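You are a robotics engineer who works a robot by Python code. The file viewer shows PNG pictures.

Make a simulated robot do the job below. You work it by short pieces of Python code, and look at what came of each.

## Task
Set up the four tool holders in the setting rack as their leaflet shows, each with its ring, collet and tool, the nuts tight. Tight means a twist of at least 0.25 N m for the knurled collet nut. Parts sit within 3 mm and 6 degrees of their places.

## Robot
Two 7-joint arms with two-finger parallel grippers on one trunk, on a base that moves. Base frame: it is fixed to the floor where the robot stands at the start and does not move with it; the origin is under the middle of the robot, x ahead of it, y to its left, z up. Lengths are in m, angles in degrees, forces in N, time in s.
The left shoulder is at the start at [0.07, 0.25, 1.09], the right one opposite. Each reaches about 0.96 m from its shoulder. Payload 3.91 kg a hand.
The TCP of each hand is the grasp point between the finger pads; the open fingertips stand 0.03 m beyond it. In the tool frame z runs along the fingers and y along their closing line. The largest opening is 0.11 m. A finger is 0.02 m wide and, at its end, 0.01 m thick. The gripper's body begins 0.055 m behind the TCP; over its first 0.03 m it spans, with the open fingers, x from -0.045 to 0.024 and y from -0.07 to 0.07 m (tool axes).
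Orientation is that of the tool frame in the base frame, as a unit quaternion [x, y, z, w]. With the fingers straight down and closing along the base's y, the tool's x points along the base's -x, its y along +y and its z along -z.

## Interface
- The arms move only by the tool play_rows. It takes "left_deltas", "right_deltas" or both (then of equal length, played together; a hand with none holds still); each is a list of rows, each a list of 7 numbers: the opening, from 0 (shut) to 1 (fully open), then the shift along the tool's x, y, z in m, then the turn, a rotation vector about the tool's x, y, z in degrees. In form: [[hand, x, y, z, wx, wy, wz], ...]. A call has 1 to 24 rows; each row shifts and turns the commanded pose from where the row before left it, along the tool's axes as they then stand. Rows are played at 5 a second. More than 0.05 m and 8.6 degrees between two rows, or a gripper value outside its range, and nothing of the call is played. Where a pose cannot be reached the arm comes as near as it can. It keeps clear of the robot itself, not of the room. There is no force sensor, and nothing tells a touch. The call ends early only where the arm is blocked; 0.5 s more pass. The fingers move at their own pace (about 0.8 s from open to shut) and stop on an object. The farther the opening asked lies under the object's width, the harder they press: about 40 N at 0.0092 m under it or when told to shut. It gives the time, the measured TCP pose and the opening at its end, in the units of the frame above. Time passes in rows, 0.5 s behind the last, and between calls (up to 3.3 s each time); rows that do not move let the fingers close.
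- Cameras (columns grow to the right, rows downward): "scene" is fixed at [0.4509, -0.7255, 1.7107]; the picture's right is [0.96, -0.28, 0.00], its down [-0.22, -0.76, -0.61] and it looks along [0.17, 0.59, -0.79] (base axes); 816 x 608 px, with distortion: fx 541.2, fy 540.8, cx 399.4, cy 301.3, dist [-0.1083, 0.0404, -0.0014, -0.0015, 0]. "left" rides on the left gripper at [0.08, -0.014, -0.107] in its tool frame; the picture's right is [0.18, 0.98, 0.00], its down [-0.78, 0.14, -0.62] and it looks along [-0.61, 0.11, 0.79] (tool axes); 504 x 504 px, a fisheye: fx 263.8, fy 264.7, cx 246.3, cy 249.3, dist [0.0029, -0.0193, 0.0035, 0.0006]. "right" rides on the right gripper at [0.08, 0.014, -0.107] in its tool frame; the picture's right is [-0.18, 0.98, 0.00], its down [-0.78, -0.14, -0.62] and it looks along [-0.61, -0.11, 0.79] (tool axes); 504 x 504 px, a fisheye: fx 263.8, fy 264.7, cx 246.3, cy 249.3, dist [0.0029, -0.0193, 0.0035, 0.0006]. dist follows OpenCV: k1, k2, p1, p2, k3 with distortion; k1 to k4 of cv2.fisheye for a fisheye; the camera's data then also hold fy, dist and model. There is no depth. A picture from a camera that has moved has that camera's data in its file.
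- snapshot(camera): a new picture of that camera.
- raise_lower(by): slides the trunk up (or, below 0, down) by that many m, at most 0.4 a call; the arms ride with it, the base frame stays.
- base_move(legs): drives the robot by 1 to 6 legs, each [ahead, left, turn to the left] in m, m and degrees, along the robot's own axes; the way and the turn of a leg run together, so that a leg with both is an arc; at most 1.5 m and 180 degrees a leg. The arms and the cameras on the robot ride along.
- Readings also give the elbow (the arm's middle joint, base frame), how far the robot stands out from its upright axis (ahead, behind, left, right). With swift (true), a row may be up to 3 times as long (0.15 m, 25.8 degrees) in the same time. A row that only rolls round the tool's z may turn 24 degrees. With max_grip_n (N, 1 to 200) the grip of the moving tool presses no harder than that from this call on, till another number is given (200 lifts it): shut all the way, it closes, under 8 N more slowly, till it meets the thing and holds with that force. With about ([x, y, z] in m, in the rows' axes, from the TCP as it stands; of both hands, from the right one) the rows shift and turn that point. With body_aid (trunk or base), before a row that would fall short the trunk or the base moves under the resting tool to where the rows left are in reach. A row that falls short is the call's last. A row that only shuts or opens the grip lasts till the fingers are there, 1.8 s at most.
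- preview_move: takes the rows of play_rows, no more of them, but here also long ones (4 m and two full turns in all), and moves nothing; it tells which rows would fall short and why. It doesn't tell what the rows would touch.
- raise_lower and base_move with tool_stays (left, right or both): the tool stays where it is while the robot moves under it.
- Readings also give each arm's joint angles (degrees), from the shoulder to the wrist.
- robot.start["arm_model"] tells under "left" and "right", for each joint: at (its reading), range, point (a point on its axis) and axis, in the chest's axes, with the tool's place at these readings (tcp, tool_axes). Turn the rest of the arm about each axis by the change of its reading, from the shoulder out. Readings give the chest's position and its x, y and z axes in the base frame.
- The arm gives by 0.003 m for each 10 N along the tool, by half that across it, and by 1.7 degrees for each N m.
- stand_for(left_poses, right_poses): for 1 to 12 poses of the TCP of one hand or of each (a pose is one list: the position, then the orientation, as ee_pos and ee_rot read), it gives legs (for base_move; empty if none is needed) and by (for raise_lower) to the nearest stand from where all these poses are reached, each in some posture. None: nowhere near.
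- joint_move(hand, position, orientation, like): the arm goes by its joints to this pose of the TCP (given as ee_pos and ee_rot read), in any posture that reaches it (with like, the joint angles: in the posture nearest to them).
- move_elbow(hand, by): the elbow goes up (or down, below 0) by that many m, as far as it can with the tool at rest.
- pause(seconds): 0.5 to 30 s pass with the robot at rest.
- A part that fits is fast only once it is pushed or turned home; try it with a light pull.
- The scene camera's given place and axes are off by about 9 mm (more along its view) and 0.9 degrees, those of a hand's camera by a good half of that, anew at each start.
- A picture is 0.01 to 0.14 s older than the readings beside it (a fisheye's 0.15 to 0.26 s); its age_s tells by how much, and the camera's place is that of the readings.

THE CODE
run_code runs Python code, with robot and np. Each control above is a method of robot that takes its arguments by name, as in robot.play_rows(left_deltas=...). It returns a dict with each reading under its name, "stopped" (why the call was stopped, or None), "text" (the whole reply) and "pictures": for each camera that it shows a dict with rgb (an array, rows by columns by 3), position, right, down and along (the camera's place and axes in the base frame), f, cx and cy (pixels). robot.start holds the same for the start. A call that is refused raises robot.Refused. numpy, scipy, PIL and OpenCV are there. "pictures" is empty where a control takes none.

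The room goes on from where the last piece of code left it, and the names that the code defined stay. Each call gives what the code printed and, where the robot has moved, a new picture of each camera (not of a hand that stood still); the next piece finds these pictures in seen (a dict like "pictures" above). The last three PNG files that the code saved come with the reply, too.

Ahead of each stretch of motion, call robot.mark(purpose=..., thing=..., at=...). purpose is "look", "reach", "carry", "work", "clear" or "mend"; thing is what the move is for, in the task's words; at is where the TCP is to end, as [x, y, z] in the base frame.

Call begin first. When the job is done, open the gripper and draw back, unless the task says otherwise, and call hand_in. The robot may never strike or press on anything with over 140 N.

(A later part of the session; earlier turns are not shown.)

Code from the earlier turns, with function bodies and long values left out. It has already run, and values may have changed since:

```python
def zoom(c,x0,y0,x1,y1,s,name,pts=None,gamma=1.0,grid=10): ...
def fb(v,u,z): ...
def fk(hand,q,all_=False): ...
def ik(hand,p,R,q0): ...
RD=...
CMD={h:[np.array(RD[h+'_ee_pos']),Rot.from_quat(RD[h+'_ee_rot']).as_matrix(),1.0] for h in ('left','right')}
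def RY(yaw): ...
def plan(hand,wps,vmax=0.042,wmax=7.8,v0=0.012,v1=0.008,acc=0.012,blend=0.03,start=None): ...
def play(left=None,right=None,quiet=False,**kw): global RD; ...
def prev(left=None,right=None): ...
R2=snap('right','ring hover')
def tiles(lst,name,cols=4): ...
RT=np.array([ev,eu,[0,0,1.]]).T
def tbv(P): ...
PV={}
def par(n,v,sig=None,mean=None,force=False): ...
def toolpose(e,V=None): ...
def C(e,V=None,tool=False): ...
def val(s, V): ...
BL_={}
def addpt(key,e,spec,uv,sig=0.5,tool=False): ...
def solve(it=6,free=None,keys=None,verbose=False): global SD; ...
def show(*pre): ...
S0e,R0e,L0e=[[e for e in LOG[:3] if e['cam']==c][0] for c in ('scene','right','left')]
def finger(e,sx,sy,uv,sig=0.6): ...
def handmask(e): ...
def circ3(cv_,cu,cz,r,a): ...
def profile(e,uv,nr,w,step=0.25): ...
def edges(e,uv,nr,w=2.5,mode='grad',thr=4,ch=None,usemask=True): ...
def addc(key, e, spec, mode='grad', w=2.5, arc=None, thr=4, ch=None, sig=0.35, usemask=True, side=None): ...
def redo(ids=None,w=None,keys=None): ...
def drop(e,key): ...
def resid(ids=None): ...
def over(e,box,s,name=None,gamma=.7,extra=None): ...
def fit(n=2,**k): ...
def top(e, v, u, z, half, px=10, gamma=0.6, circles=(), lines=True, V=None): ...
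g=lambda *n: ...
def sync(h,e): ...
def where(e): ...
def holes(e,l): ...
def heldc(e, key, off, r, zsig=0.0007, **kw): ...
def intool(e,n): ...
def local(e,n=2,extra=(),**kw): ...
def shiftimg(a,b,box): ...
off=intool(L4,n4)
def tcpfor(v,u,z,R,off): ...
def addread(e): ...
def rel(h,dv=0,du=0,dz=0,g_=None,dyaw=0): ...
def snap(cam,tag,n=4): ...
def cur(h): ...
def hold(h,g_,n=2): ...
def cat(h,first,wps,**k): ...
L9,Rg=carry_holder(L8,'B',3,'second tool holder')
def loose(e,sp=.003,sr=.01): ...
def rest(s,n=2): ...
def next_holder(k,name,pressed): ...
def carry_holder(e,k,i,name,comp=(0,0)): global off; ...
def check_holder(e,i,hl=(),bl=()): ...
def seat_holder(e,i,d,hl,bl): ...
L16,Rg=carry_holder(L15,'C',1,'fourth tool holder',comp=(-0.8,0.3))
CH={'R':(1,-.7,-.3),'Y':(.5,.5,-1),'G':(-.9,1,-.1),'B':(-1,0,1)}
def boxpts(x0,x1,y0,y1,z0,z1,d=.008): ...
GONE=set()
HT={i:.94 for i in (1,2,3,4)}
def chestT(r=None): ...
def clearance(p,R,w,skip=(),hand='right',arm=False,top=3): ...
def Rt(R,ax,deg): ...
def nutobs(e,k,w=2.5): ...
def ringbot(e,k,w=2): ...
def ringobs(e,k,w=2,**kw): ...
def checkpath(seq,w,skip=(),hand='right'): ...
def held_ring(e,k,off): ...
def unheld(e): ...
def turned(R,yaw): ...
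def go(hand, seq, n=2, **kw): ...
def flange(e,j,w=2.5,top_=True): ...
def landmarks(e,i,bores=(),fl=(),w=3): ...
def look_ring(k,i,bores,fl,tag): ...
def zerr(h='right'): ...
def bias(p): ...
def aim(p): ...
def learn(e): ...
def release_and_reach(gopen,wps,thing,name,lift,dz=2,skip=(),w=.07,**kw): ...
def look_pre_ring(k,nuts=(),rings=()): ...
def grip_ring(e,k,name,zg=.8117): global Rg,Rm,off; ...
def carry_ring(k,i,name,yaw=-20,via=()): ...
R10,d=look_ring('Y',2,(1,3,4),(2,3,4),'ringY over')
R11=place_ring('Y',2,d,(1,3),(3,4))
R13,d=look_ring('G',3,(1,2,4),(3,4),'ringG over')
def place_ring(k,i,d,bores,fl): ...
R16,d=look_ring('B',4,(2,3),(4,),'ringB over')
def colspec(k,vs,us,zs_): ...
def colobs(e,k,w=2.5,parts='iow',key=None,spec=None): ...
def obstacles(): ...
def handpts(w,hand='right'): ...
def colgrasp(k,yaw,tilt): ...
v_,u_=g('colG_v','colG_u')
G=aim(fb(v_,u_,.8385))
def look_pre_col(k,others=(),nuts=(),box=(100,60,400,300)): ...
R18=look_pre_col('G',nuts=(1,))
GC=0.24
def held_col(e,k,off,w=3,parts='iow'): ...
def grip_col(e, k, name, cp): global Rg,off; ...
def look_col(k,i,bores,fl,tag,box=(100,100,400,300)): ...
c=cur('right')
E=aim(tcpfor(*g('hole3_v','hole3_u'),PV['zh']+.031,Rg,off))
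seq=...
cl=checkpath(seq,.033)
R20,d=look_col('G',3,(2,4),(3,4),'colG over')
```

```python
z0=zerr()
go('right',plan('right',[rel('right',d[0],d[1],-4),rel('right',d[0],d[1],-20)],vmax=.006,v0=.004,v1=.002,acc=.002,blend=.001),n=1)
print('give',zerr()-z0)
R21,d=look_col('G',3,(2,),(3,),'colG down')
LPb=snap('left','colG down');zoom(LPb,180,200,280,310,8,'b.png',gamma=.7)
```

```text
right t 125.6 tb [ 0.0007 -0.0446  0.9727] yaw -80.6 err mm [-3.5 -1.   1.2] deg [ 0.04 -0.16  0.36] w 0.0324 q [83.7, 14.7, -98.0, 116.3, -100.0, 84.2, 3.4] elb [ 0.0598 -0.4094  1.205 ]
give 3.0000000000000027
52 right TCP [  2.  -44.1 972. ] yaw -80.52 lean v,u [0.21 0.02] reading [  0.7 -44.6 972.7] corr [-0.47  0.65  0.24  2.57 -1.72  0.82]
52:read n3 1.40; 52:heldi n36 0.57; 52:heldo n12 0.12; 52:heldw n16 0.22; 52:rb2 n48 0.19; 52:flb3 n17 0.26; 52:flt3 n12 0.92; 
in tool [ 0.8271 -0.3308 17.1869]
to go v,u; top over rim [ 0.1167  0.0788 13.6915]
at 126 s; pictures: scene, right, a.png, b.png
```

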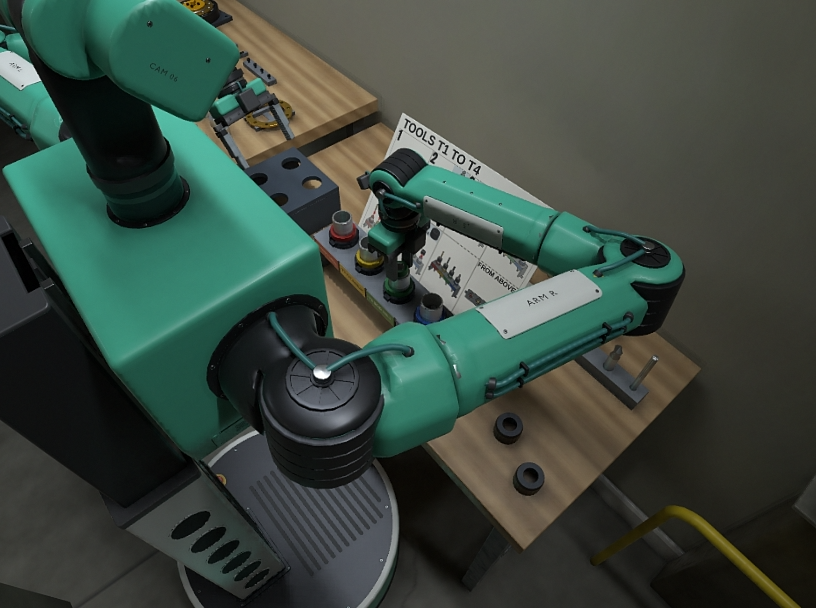

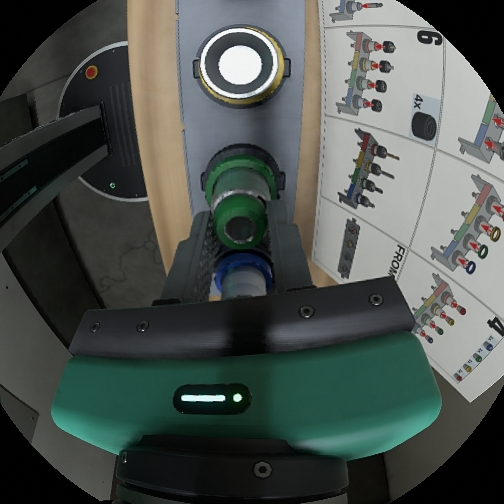

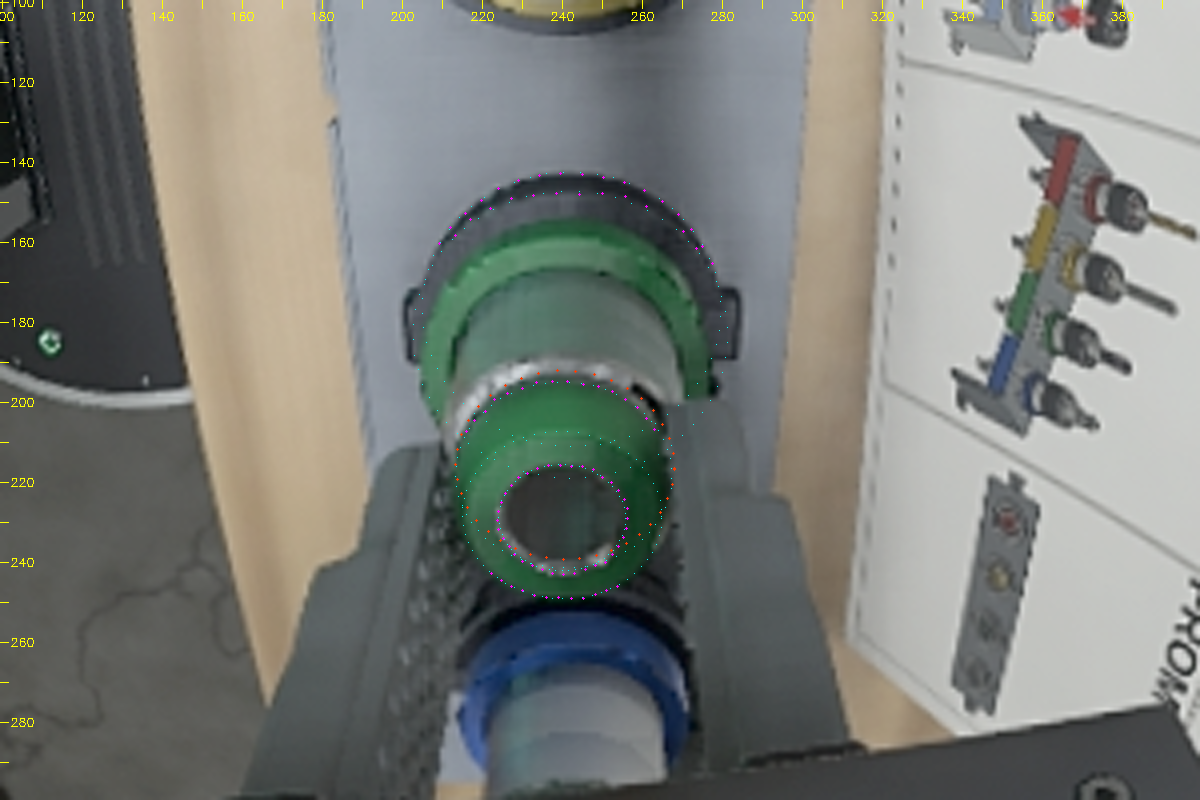

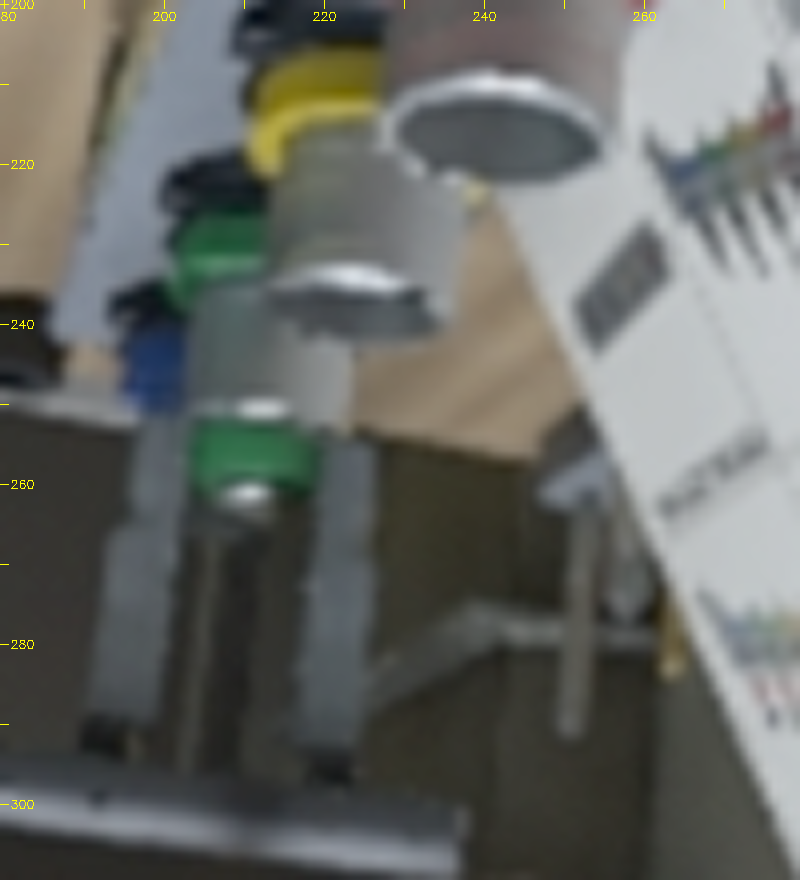

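```python
c=cur('right');robot.mark(purpose='clear',thing='green collet',at=list(fb(c[0],c[1],1.02)))
play(right=[rel('right',dz=1.5,g_=.45),rel('right',dz=3,g_=.45),rel('right',dz=3,g_=.45)])
def seated_col(e,k,i,z=.953,w=3,parts='iow'):
    n=f'sc{k}';par(n+'_v',PV[f'hole{i}_v']);par(n+'_u',PV[f'hole{i}_u']);par(n+'_z',z)
    colobs(e,k,w,parts,key=n,spec=colspec(k,n+'_v',n+'_u',n+'_z'));return n
R22=snap('right','colG released');n=seated_col(R22,'G',3,w=4);landmarks(R22,3,(2,),(3,))
def tie(n,i,sig=.0003):
    def f(V): return np.array([V[n+'_v']-V[f'hole{i}_v'],V[n+'_u']-V[f'hole{i}_u']])/sig
    f.sc=5;BL_[(-1,'tie'+n)]=([n+'_v',n+'_u',f'hole{i}_v',f'hole{i}_u'],f)
tie(n,3)
def local2(e,extra,w=1.5,n_=2):
    fr={x_ for x_ in PV if x_.startswith(f"e{e['id']}_") or x_.startswith(f"H{e['id']}")}|set(extra)
    ks=lambda:[k for k in BL_ if k[0] in (e['id'],-1)]
    for i in range(n_): solve(3,free=fr,keys=ks());redo([e['id']],w=w)
    solve(4,free=fr,keys=ks())
local2(R22,[n+'_v',n+'_u',n+'_z']);show(n,'hole3','zh');where(R22);resid([R22['id']])
over(R22,(160,130,320,290),6,'a.png')
```

```text
right t 126.4 tb [ 0.0004 -0.0449  0.9732] yaw -80.6 err mm [-3.8 -1.3 -1.3] deg [-0.06 -0.1   0.36] w 0.0491 q [83.8, 14.8, -97.9, 116.4, -99.8, 84.2, 3.4] elb [ 0.063  -0.4088  1.2048]
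scG_v=1.54(0.14) scG_u=-43.27(0.19) scG_z=954.64(0.37)
hole3_v=1.75(0.00) hole3_u=-43.30(0.00)
zh=941.17(0.00) zh2=939.04(0.00)
54 right TCP [  1.9 -44.6 971.9] yaw -80.60 lean v,u [0.05 0.01] reading [  0.4 -44.9 973.2] corr [-0.23  0.61 -0.46  2.85 -0.59 -0.61]
54:read n3 1.89; 54:scGi n36 0.57; 54:scGo n12 0.27; 54:scGw n18 0.35; 54:rb2 n48 0.19; 54:flb3 n17 0.35; 54:flt3 n12 0.81;
at 126 s; pictures: scene, right, a.png
```

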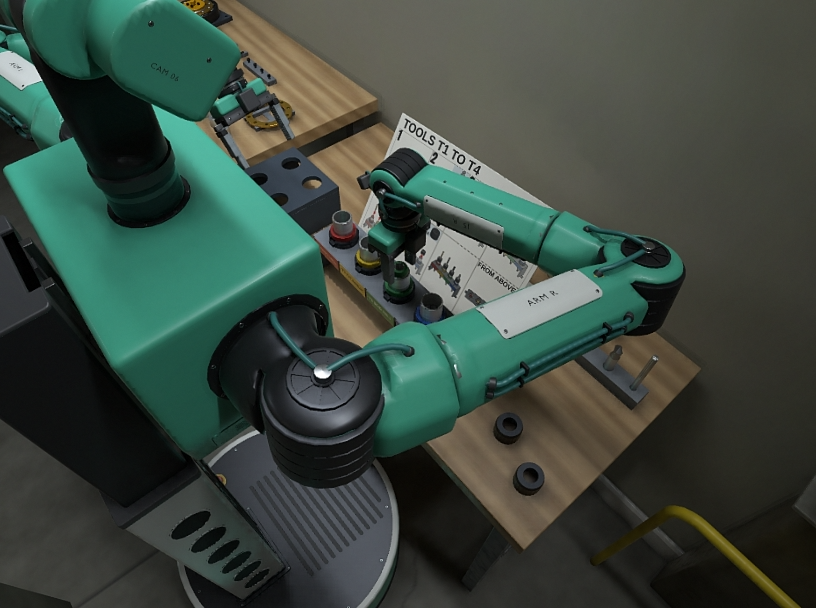

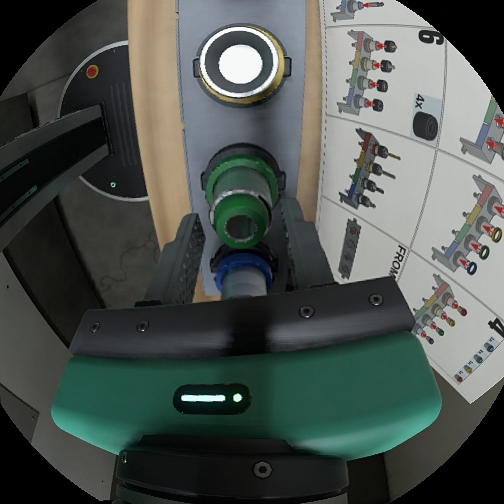

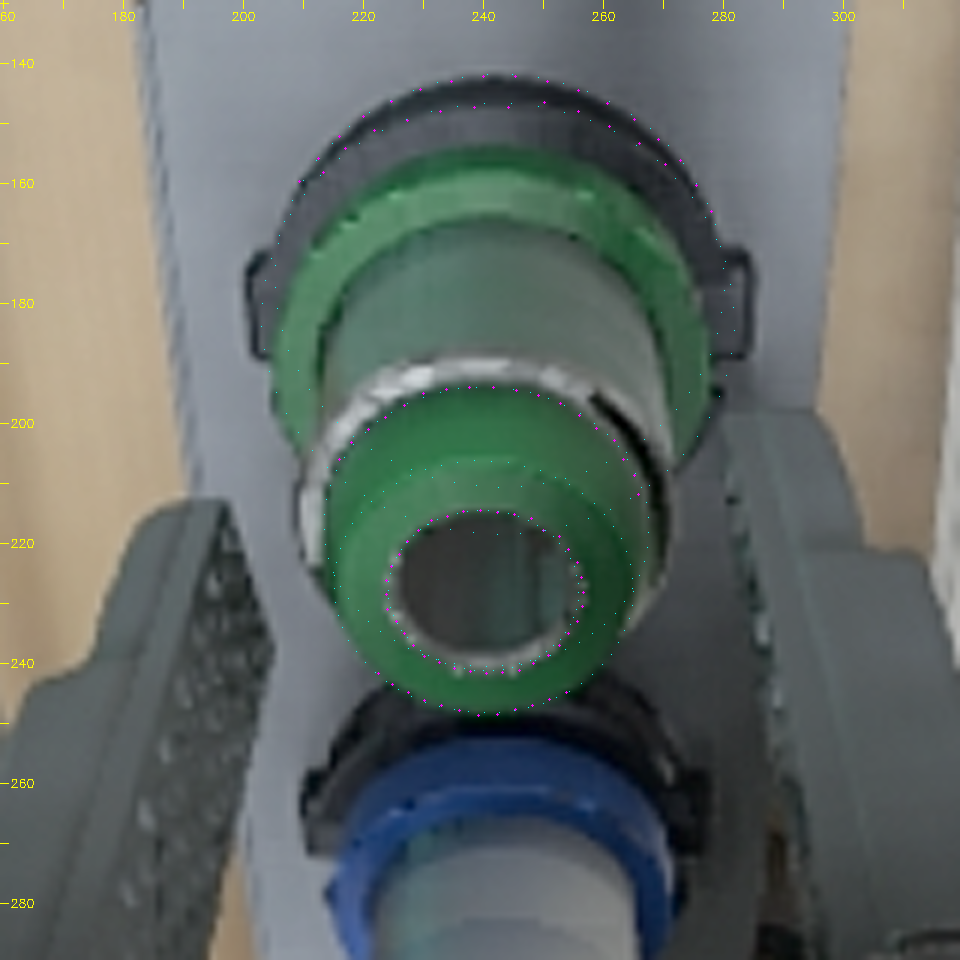

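```python
par('zbb',.914);par('rbb',.0125)
for e,j,side in ((R20,2,None),(R22,2,None),(R10,1,('far',50)),(R13,2,('far',50)),(R16,3,('far',50)),(R11,1,('far',35)),(L9,4,('far',35))):
    addc(f'bb{j}',e,(f'hole{j}_v',f'hole{j}_u','zbb','rbb'),mode='-',w=4,thr=10,side=side)
for it in range(3):
    solve(4,free={'zbb','rbb'},keys=[k for k in BL_ if k[1].startswith('bb')]);redo(keys=['bb1','bb2','bb3','bb4'],w=2)
show('zbb','rbb','zh','rbore');print([(k,round(float(np.sqrt(np.median((f(PV)*f.sg)**2))),2)) for k,(n_,f) in BL_.items() if k[1].startswith('bb')])
tiles([over(R22,(190,15,290,115),6),over(R13,(320,100,420,200),6)],'a.png',2)
# the leaflet's panel 5 as seen close up
zoom(R11,300,180,460,300,7,'b.png',gamma=.9)
```

```text
zbb=913.10(0.11)
rbb=12.70(0.05)
zh=941.17(0.00) zh2=939.04(0.00)
rbore=16.82(0.00)
[((51, 'bb2'), 0.08), ((54, 'bb2'), 0.14), ((39, 'bb1'), 0.28), ((43, 'bb2'), 0.09), ((47, 'bb3'), 0.23), ((40, 'bb1'), 0.14), ((15, 'bb4'), 0.05)]
at 126 s; pictures: a.png, b.png
```

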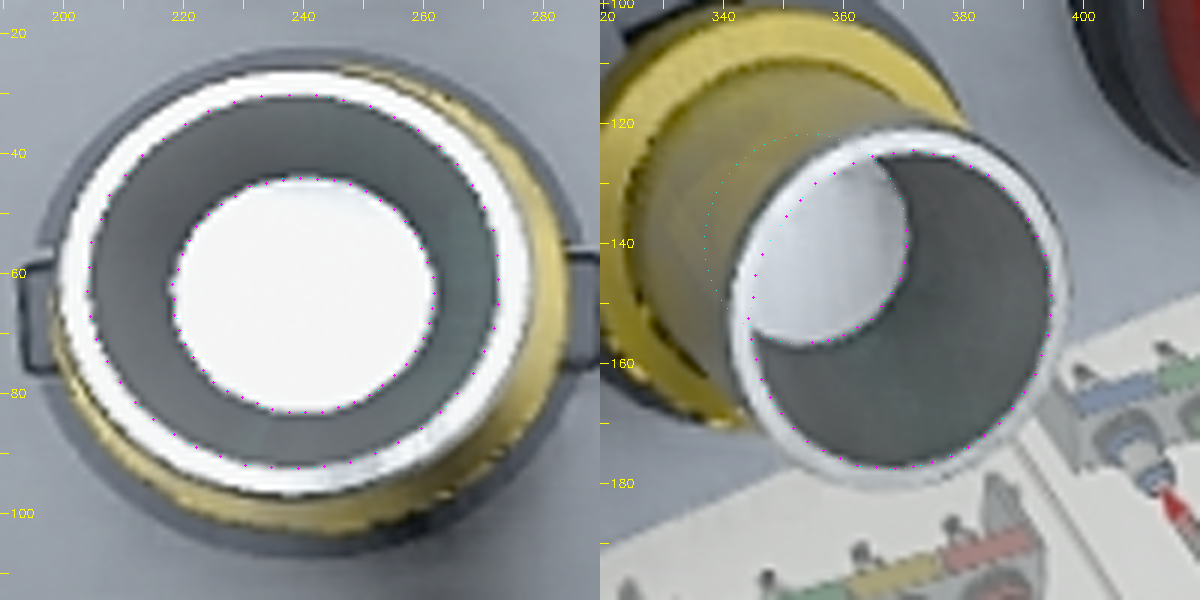

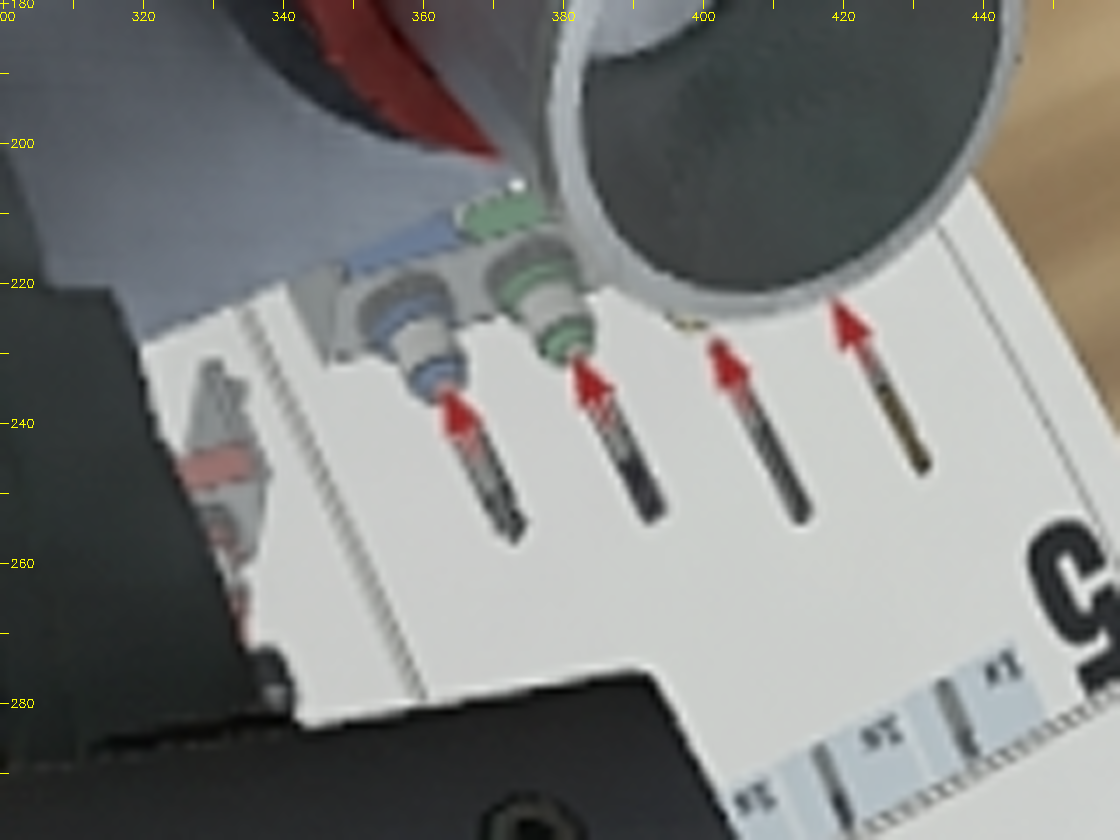

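```python
HT[3]=.955
def checkarm(seq,w,skip=(),step=1):
    cp,cR=chestT();q=np.array(RD['right_joint angles']);ob=obstacles();out=[]
    for i,(p,R,_) in list(enumerate(seq))[::step]:
        q,er=ik('right',cR.T@(p-cp),cR.T@R,q);J=fk('right',q,True)[2]
        Q=tbv(cp+(J[3]+np.linspace(0,1,30)[:,None]*(J[5]-J[3]))@cR.T)
        out.append(min((round((f(Q).min()-.052)*1000),n,i) for n,f in ob.items() if n not in skip))
    return min(out),np.round(q).tolist(),tbv(cp+J[3]@cR.T)[0]
CPT=np.array([-.003,0,.0265])
def colgrasp(k,yaw,tilt):
    R=Rt(RY(yaw),'y',tilt);return fb(*g(f'col{k}_v',f'col{k}_u','zcw'))-R@CPT,R
def reach_col(k,yaw,tilt,vias):
    G,RG=colgrasp(k,yaw,tilt);G=aim(G+[0,0,.001]);c=cur('right');R=CMD['right'][1]
    wps=[(fb(c[0],c[1],1.02),R,.45)]+[(fb(*v[:3]),Rt(RY(v[3]),'y',v[4]),.45,v[5]) for v in vias]+[(G+[0,0,.045],RG,.45,.02),(G,RG,.45)]
    seq=plan('right',wps,vmax=.047,wmax=8.2,v0=.008,v1=.005,acc=.012)
    print(len(seq),checkpath(seq[2:],.05,skip=('col'+k,)),checkarm(seq,.05));prev(right=seq);return seq
seq=reach_col('B',-112,25,[(.08,-.33,1.02,-95,8,.1),(.33,-.31,.98,-112,25,.06)])
print([clearance(p,R,.05,skip=('colB',),top=1)[0] for p,R,_ in seq])
```

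```text
19 (16, 'body', 'wall', 14) ((50, 'wall', 16), [68.0, 28.0, -88.0, 60.0, -85.0, 53.0, -42.0], array([ 0.0086, -0.4952,  1.1178]))
right 19 every row is in reach
[(0, 'finger', 'holder3'), (20, 'finger', 'holder3'), (35, 'finger', 'holder3'), (49, 'finger', 'holder3'), (50, 'finger', 'holder4'), (59, 'finger', 'holder4'), (89, 'finger', 'holder4'), (108, 'finger', 'leaflet'), (105, 'finger', 'tDrill'), (71, 'finger', 'tDrill'), (55, 'finger', 'tDrill'), (54, 'finger', 'tDrill'), (60, 'finger', 'tDrill'), (33, 'body', 'wall'), (21, 'body', 'wall'), (17, 'body', 'wall'), (16, 'body', 'wall'), (16, 'body', 'wall'), (16, 'body', 'wall')]
at 126 s; pictures: scene
```

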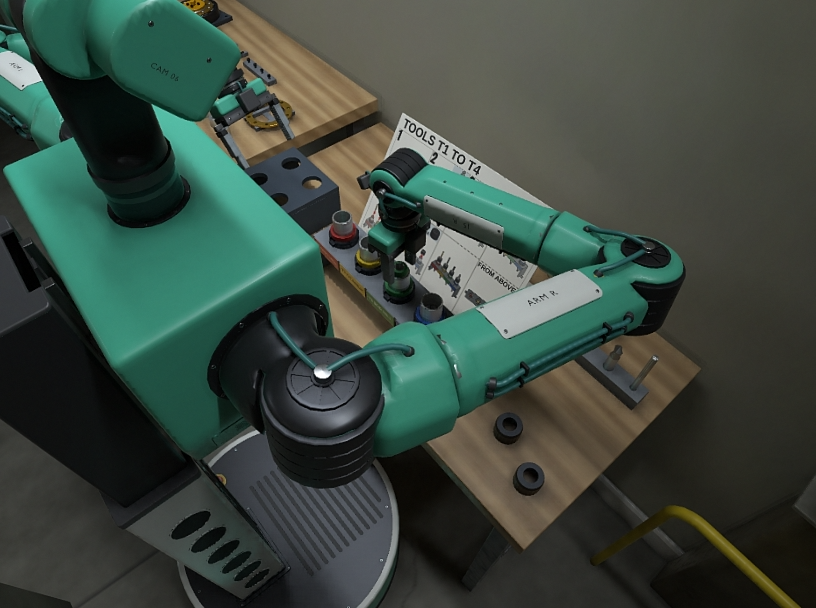

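```python
CPT=np.array([-.005,0,.0275])
seq=reach_col('B',-112,25,[(.08,-.33,1.02,-95,8,.1),(.33,-.31,.98,-112,25,.06)])
robot.mark(purpose='reach',thing='blue collet',at=list(seq[-1][0]))
go('right',seq)
R23=look_pre_col('B',others='RY',box=(140,0,380,290))
```

```text
19 (15, 'body', 'wall', 14) ((50, 'wall', 16), [69.0, 28.0, -88.0, 60.0, -85.0, 54.0, -42.0], array([ 0.0092, -0.4946,  1.1186]))
right 19 every row is in reach
right t 130.9 tb [ 0.3422 -0.2382  0.8357] yaw -111.7 err mm [-0.6 -0.1 -1.2] deg [0.16 0.02 0.33] w 0.0491 q [69.0, 28.7, -89.1, 61.7, -85.2, 52.9, -41.3] elb [ 0.0107 -0.4995  1.1182]
55 right TCP [ 343.5 -238.9  835.9] yaw -111.58 lean v,u [ 8.94 22.82] reading [ 342.2 -238.2  835.7] corr [ 0.64  0.68 -0.33  2.96  1.25  2.33]
55:read n3 0.25; 55:colBi n29 2.14; 55:colBw n12 1.18; 55:colRi n23 1.01; 55:colRw n18 0.78; 55:colYi n18 1.15; 55:colYw n18 0.68; 55:colBo n12 0.41; 
colB_v=344.77(0.00) colB_u=-232.21(0.00)
bias [ 0.6 -0.8 -1. ]
at 131 s; pictures: scene, right, a.png
```

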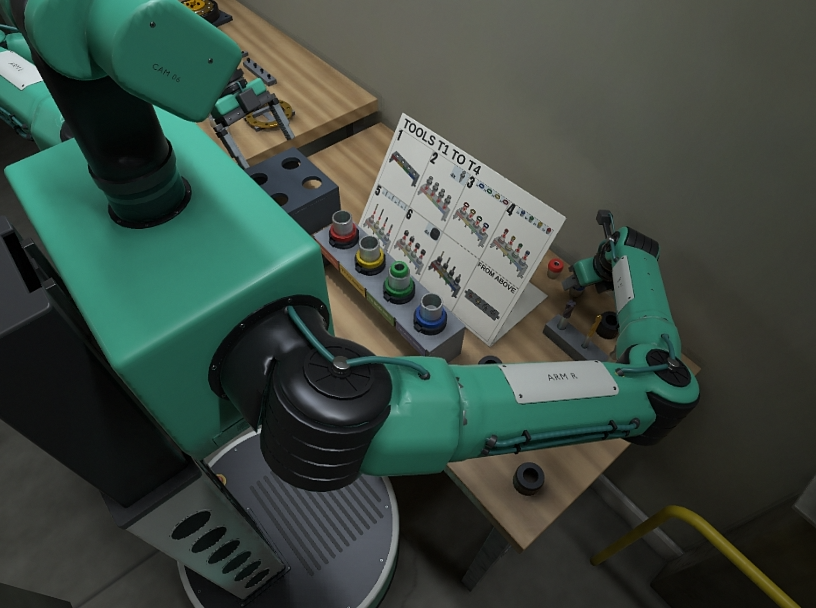

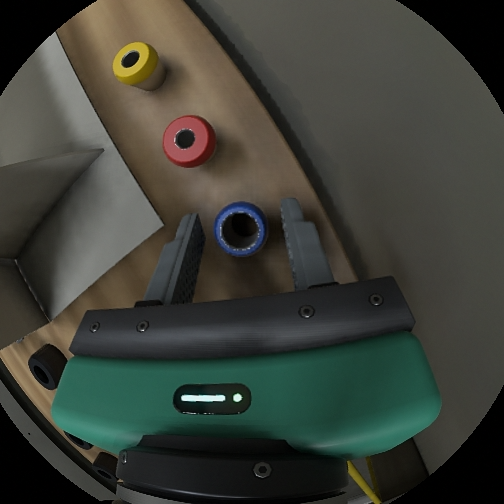

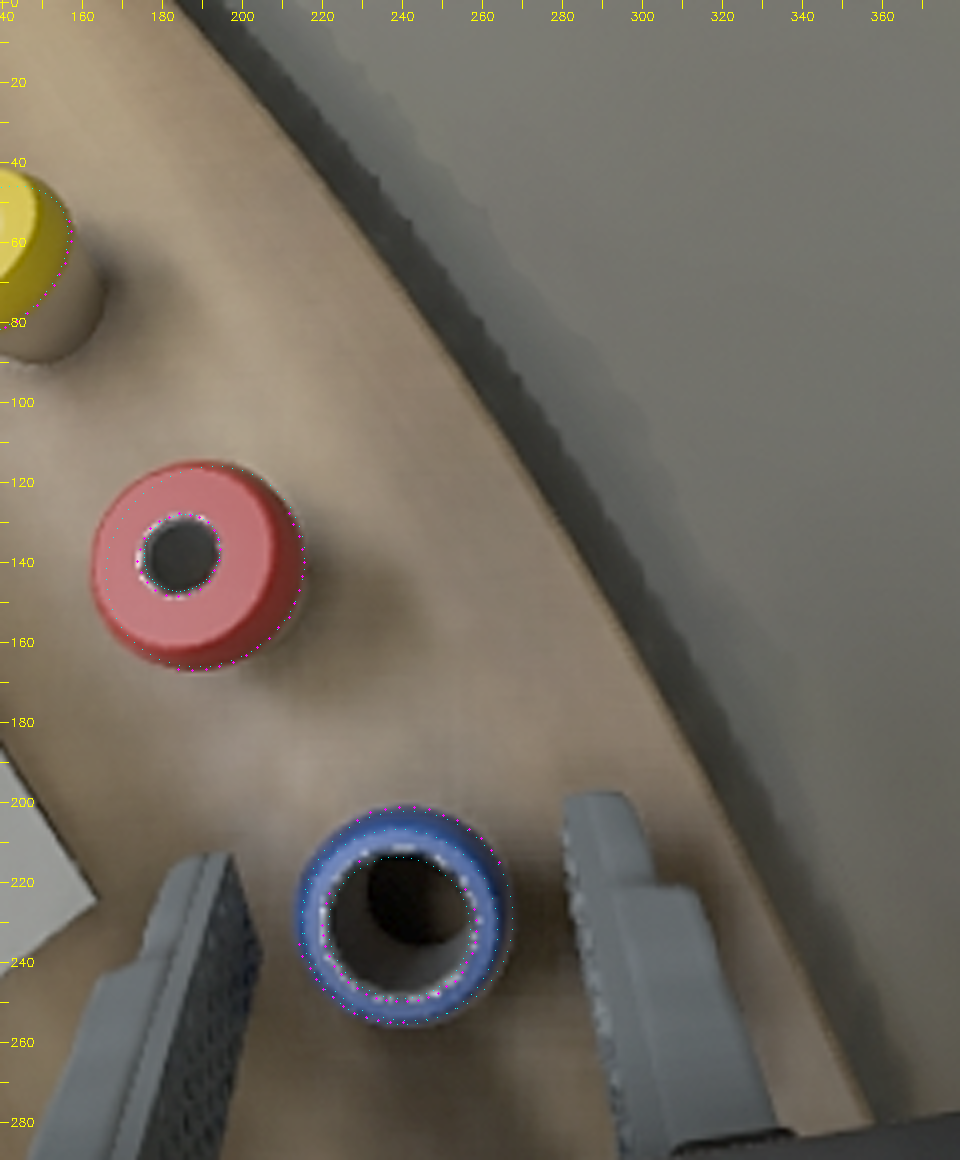

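```python
def colobs(e,k,w=2.5,parts='iow',key=None,spec=None):
    sp_=spec or colspec(k,f'col{k}_v',f'col{k}_u','zcol');key=key or 'col'+k
    q=np.array([val(s,PV) for s in sp_['i'][:3]]);dv=tbv(C(e)['position'])[0]-q;ang=np.degrees(np.arctan2(np.hypot(*dv[:2]),dv[2]))
    if 'i' in parts: addc(key+'i',e,sp_['i'],mode='+',ch=CH[k],w=w,thr=4)
    if 'o' in parts and ang>20: addc(key+'o',e,sp_['o'],mode='-',ch=CH[k],w=w,side=('far',45),thr=4)
    if 'w' in parts: addc(key+'w',e,sp_['w'],mode='-',ch=CH[k],w=w,side=('near',70 if ang>20 else 120),thr=4)
    if 'b' in parts: addc(key+'b',e,sp_['b'],mode='+',w=w,side=('near',45),thr=2)
drop(R23,'colBo')
for k in 'RYB': colobs(R23,k,3)
for k in list(BL_):
    if k[1].startswith('pcol'): BL_.pop(k)
for k in 'RBG': colobs(S0e,k,2,'iw')
addpt('lb',R23,('lb_v','lb_u','zt'),(163.7,224.7),1);addpt('lb',R2,('lb_v','lb_u','zt'),(365,60.5),1)
fit(3,w=2);show('col','rc','zc','zt','mright','sc');resid([R23['id'],R18['id']]);where(R23)
over(R23,(100,30,340,290),4,'a.png')
```

```text
colG_v=137.81(0.19) colG_u=-258.69(0.15) colR_v=345.18(0.27) colR_u=-167.93(0.24) colB_v=344.49(0.25) colB_u=-231.84(0.22) colY_v=341.99(0.38) colY_u=-90.98(0.36)
rcol=16.50(0.00) rct=14.16(0.06) rcw=16.49(0.06) rcb=12.56(0.20) rciR=6.30(0.06) rciY=7.26(0.09) rciG=9.24(0.04) rciB=11.16(0.06)
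zcol=819.52(0.41) zcw=808.54(0.42)
zt=780.09(0.44)
mright0=4.18(0.15) mright1=-0.87(0.22) mright2=-3.06(0.35) mright3=5.56(0.77) mright4=-6.33(0.74) mright5=-2.20(0.65)
scx=24.84(0.40) scz=-64.71(0.47) sca=44.76(0.28) scb=24.57(0.16) scG_v=1.29(0.20) scG_u=-43.43(0.23) scG_z=955.02(0.54)
49:read n3 0.27; 49:colGi n36 0.31; 49:colGw n18 0.16; 49:nut1o n21 0.14; 49:nut1i n40 0.21; 49:colGo n12 0.14; 55:read n3 0.59; 55:colBi n47 0.41; 55:colBw n27 0.31; 55:colRi n25 0.22; 55:colRw n18 0.23; 55:colYi n22 0.10; 55:colYw n18 0.13; 55:colRo n11 0.11; 55:colYo n10 0.13; 55:lb n2 0.11; 
55 right TCP [ 343.  -239.   835.7] yaw -111.74 lean v,u [ 9.1  22.62] reading [ 342.2 -238.2  835.7] corr [ 0.29  0.41 -0.5   0.64 -1.12 -1.55]
at 131 s; pictures: a.png
```

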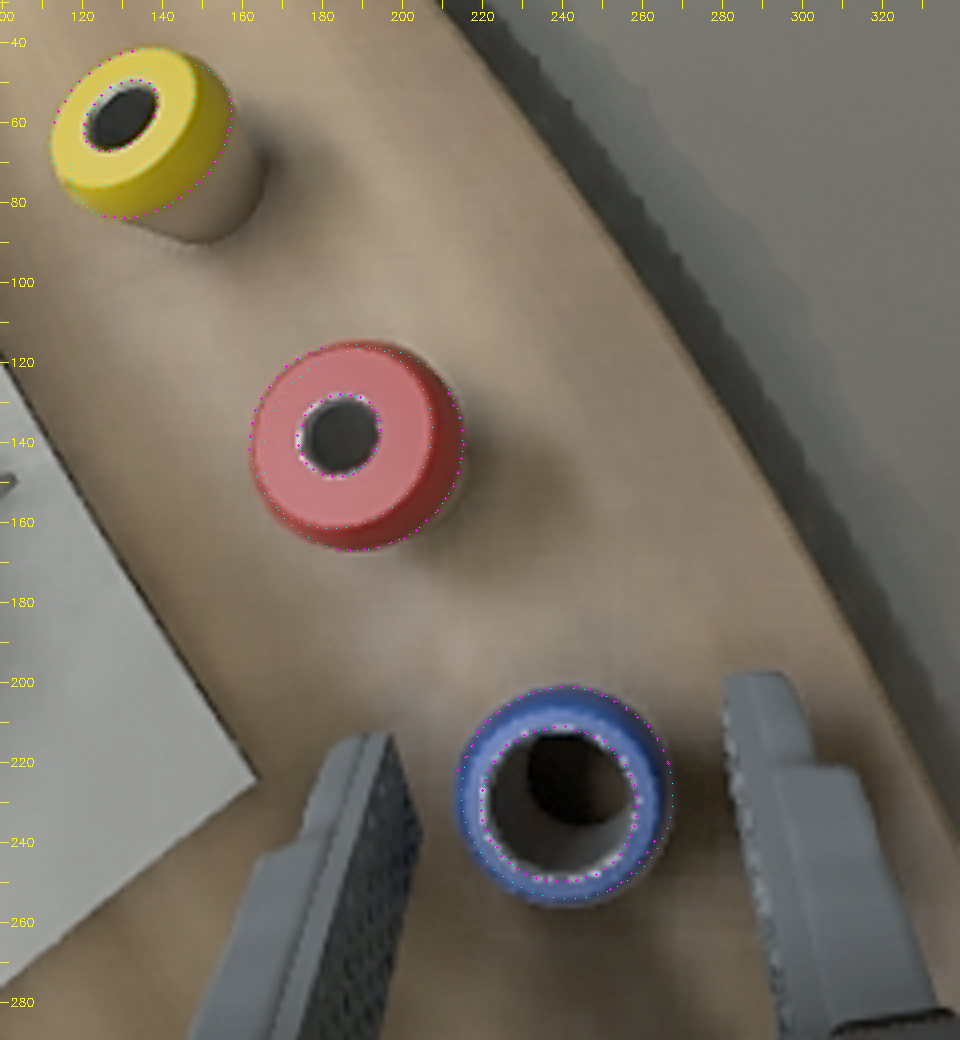

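```python
def heldclear(seq,off,L=.04,r_=.017,skip=()):
    ob=obstacles();out=[]
    for i,(p,R,_) in enumerate(seq):
        Q=tbv(p+R@off-np.outer(np.linspace(0,L,8),[0,0,1]))
        out.append(min((round((f(Q).min()-r_)*1000),n,i) for n,f in ob.items() if n not in skip))
    return min(out)
def carry_col(k,i,name,vias,yaw):
    c=cur('right');Rp_=turned(Rg,yaw);E=aim(tcpfor(*g(f'hole{i}_v',f'hole{i}_u'),PV['zh']+.031,Rp_,off))
    wps=[(fb(c[0],c[1],c[2]+.06),Rg,GC,.025)]+[(fb(*v[:3]),turned(Rg,v[3]),GC,v[4]) for v in vias]+[(np.r_[E[:2],1.04],Rp_,GC,.025),(E,Rp_,GC)]
    seq=plan('right',wps,vmax=.049,v0=.006,v1=.004,acc=.012)
    cl=checkpath(seq,.033);ca=checkarm(seq,.033);ch=heldclear(seq[:-1],off,skip=(f'holder{i}',));print(len(seq),cl,ca,ch);prev(right=seq)
    assert cl[0]>=10 and ca[0][0]>=10 and ch[0]>=12
    robot.mark(purpose='carry',thing=name,at=list(E-[0,0,.017]))
    go('right',seq)
R24=grip_col(R23,'B','blue collet',CPT)
carry_col('B',4,'blue collet',[(.325,-.30,1.0,-112,.05),(.08,-.29,1.035,-105,.08)],-100)
R25,d=look_col('B',4,(2,),(4,),'colB over',box=(100,40,400,300));learn(R25)
```

```text
shift [-1.2171  0.4793 -0.1474]
right t 132.2 tb [ 0.3417 -0.2375  0.8367] yaw -111.6 err mm [ 0.   0.2 -0.1] deg [0.07 0.08 0.43] w 0.0319 q [69.0, 28.7, -89.2, 62.1, -85.3, 52.9, -40.9] elb [ 0.012  -0.4993  1.1194]
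off [-0.3263  0.0129 17.5628] [-1.3182 -0.8228 17.2073]
56:read n3 0.66; 56:heldi n42 0.30; 56:heldw n19 0.36; 
17 (16, 'body', 'wall', 0) ((51, 'wall', 0), [77.0, 44.0, -93.0, 133.0, -109.0, 63.0, 11.0], array([-0.0331, -0.5876,  1.1822])) (30, 'colR', 0)
right 17 every row is in reach
right t 136.3 tb [ 0.0012 -0.1394  0.9885] yaw -99.5 err mm [-1.4 -0.4 -2.7] deg [ 0.08 -0.08  0.45] w 0.0319 q [78.2, 43.8, -93.7, 133.5, -109.4, 62.7, 11.4] elb [-0.0309 -0.587   1.1866]
57 right TCP [   1.2 -139.9  989.6] yaw -99.57 lean v,u [ 4.08 23.93] reading [   1.2 -139.4  988.5] corr [-0.61 -0.37  0.12  0.65  1.84  1.25]
57:read n3 0.69; 57:heldi n44 0.42; 57:heldw n19 0.35; 57:rb2 n42 0.13; 57:flb4 n11 0.28; 
in tool [-1.1035 -0.606  17.1289]
to go v,u; top over rim [-0.9451  0.6674 32.0462]
bias [-1.4 -1.  -1.7]
at 136 s; pictures: scene, right, a.png
```

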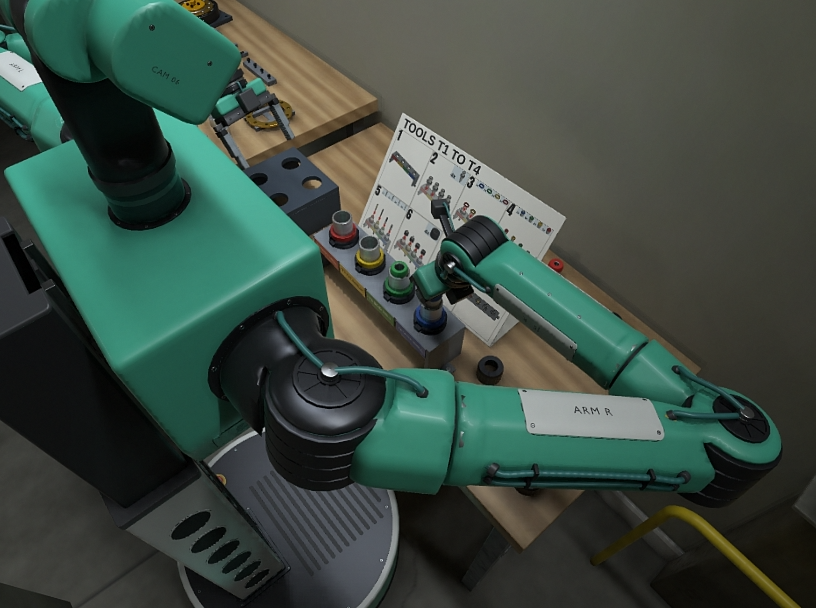

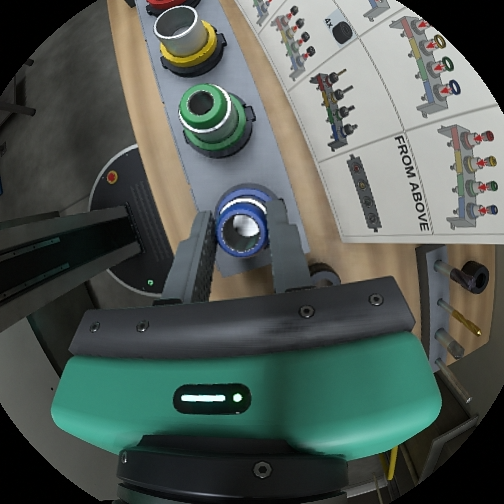

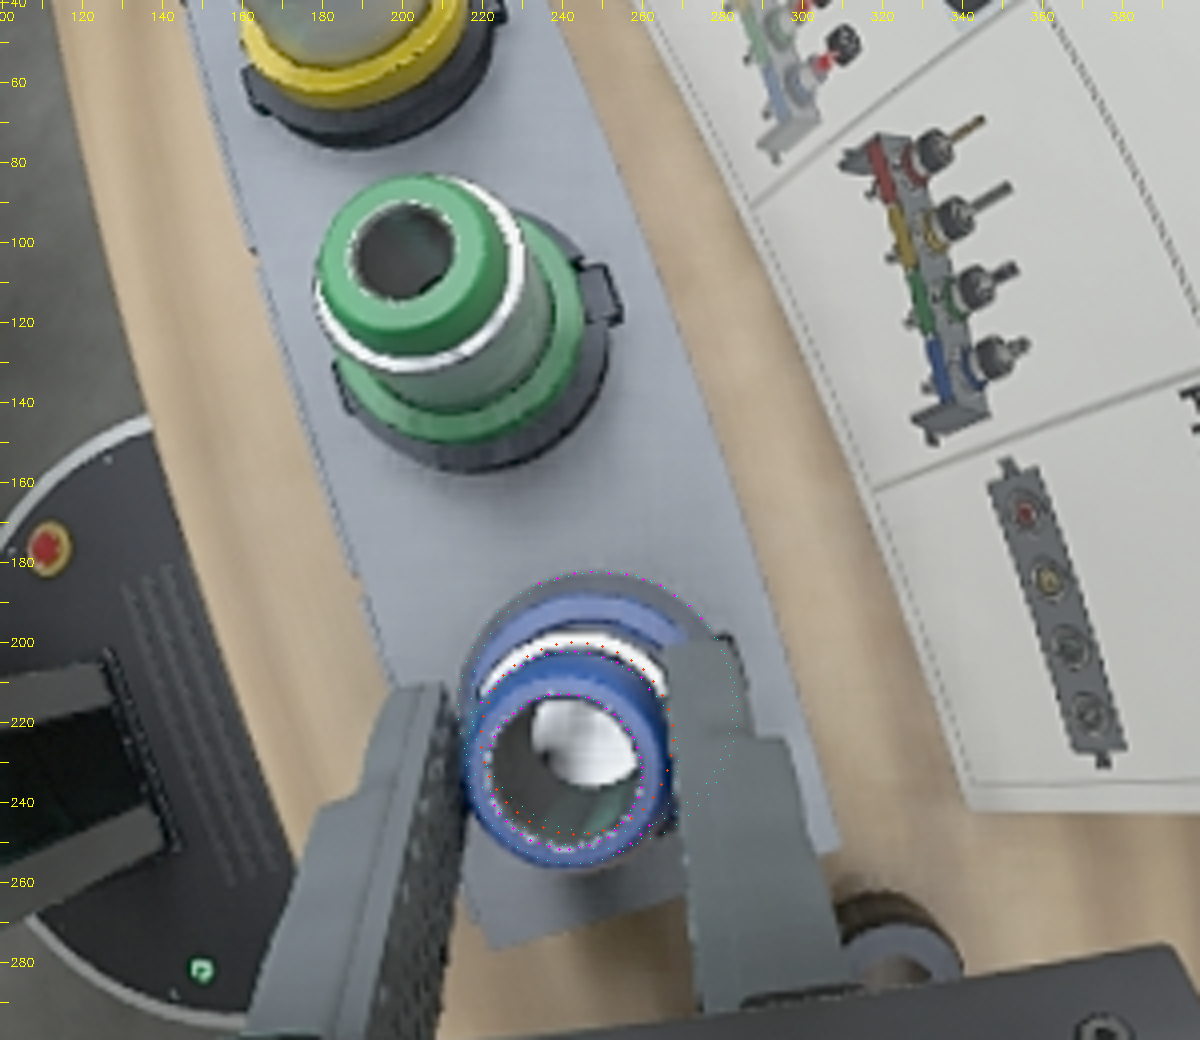

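```python
n=seated_col(R25,'G',3,w=3)
addc('ro3',R25,('hole3_v','hole3_u','zh','rro'),mode='-',w=2,side=('near',80),thr=15);flange(R25,3,top_=False);flange(R25,2,top_=False)
nh=held_col(R25,'B',off,w=2);local2(R25,[n+'_v',n+'_u',n+'_z']);show(n,nh,'hole4','zh');resid([R25['id']])
d=np.array([PV['hole4_v']-PV[nh+'_v'],PV['hole4_u']-PV[nh+'_u'],PV[nh+'_z']-PV['zh']])*1000;print(d);unheld(R25)
def drop_col(k,i,d,tilt,name,bores,fl,box=(100,40,400,300)):
    low=((.03-off[2])*np.cos(np.radians(tilt))+(off[0]+.01)*np.sin(np.radians(tilt)))*1000;print('finger corner under the top',low)
    z0=zerr()
    play(right=plan('right',[rel('right',d[0],d[1],-4),rel('right',d[0],d[1],-(d[2]-low)-.3)],vmax=.006,v0=.004,v1=.002,acc=.002,blend=.001))
    print('give',zerr()-z0)
    c=cur('right');robot.mark(purpose='clear',thing=name,at=list(fb(c[0],c[1],1.02)))
    play(right=[rel('right',dz=0,g_=.45),rel('right',dz=1,g_=.45),rel('right',dz=1,g_=.45)])
    e=snap('right',f'col{k} released');n=seated_col(e,k,i,z=.954,w=3);tie(n,i);landmarks(e,i,bores,fl)
    return e,n
R26,n=drop_col('B',4,d,25,'blue collet',(2,),(2,3,4))
seated_col(R26,'G',3);addc('ro3',R26,('hole3_v','hole3_u','zh','rro'),mode='-',w=2,side=('near',80),thr=15)
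local2(R26,[n+'_v',n+'_u',n+'_z']);show('scB','scG','hole4','zh');resid([R26['id']]);over(R26,(140,40,340,290),4,'a.png')
LPb=snap('left','colB released');zoom(LPb,180,200,280,310,8,'b.png',gamma=.7)
```

```text
scG_v=1.42(0.12) scG_u=-43.52(0.19) scG_z=953.64(0.45)
H57c_v=1.63(0.17) H57c_u=-133.27(0.13) H57c_z=973.65(0.34)
hole4_v=0.75(0.00) hole4_u=-133.00(0.00)
zh=941.53(0.00) zh2=939.04(0.00)
57:read n3 0.15; 57:rb2 n42 0.12; 57:flb4 n11 0.41; 57:scGi n32 0.20; 57:scGo n12 0.17; 57:scGw n18 0.31; 57:ro3 n21 0.07; 57:flb3 n16 0.28; 57:flb2 n17 0.07; 57:heldi n44 0.33; 57:heldw n19 0.35; 
[-0.8827  0.2704 32.1166]
finger corner under the top 15.26317890456472
right t 137.4 tb [-0.0011 -0.1387  0.9741] yaw -99.5 err mm [-2.8  0.   0. ] deg [0.15 0.   0.47] w 0.0319 q [76.3, 43.8, -94.6, 132.8, -111.8, 61.8, 11.2] elb [-0.0337 -0.5905  1.174 ]
give 2.7533890229713975
right t 138.4 tb [-0.     -0.1401  0.9723] yaw -99.6 err mm [-1.8 -1.4 -2.8] deg [ 0.09 -0.06  0.38] w 0.0499 q [76.3, 43.7, -94.7, 132.7, -111.7, 61.8, 11.1] elb [-0.0341 -0.588   1.1764]
scB_v=1.22(0.14) scB_u=-133.30(0.10) scB_z=954.47(0.61)
scG_v=1.42(0.00) scG_u=-43.52(0.00) scG_z=953.64(0.00)
hole4_v=0.75(0.00) hole4_u=-133.00(0.00)
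zh=941.53(0.00) zh2=939.04(0.00)
58:read n3 0.80; 58:scBi n37 0.33; 58:scBw n25 0.26; 58:rb2 n30 0.12; 58:flb2 n17 0.11; 58:flb3 n16 0.22; 58:flb4 n9 0.34; 58:scGi n35 0.21; 58:scGo n11 0.23; 58:scGw n18 0.27; 58:ro3 n21 0.19;
at 138 s; pictures: scene, right, a.png, b.png
```

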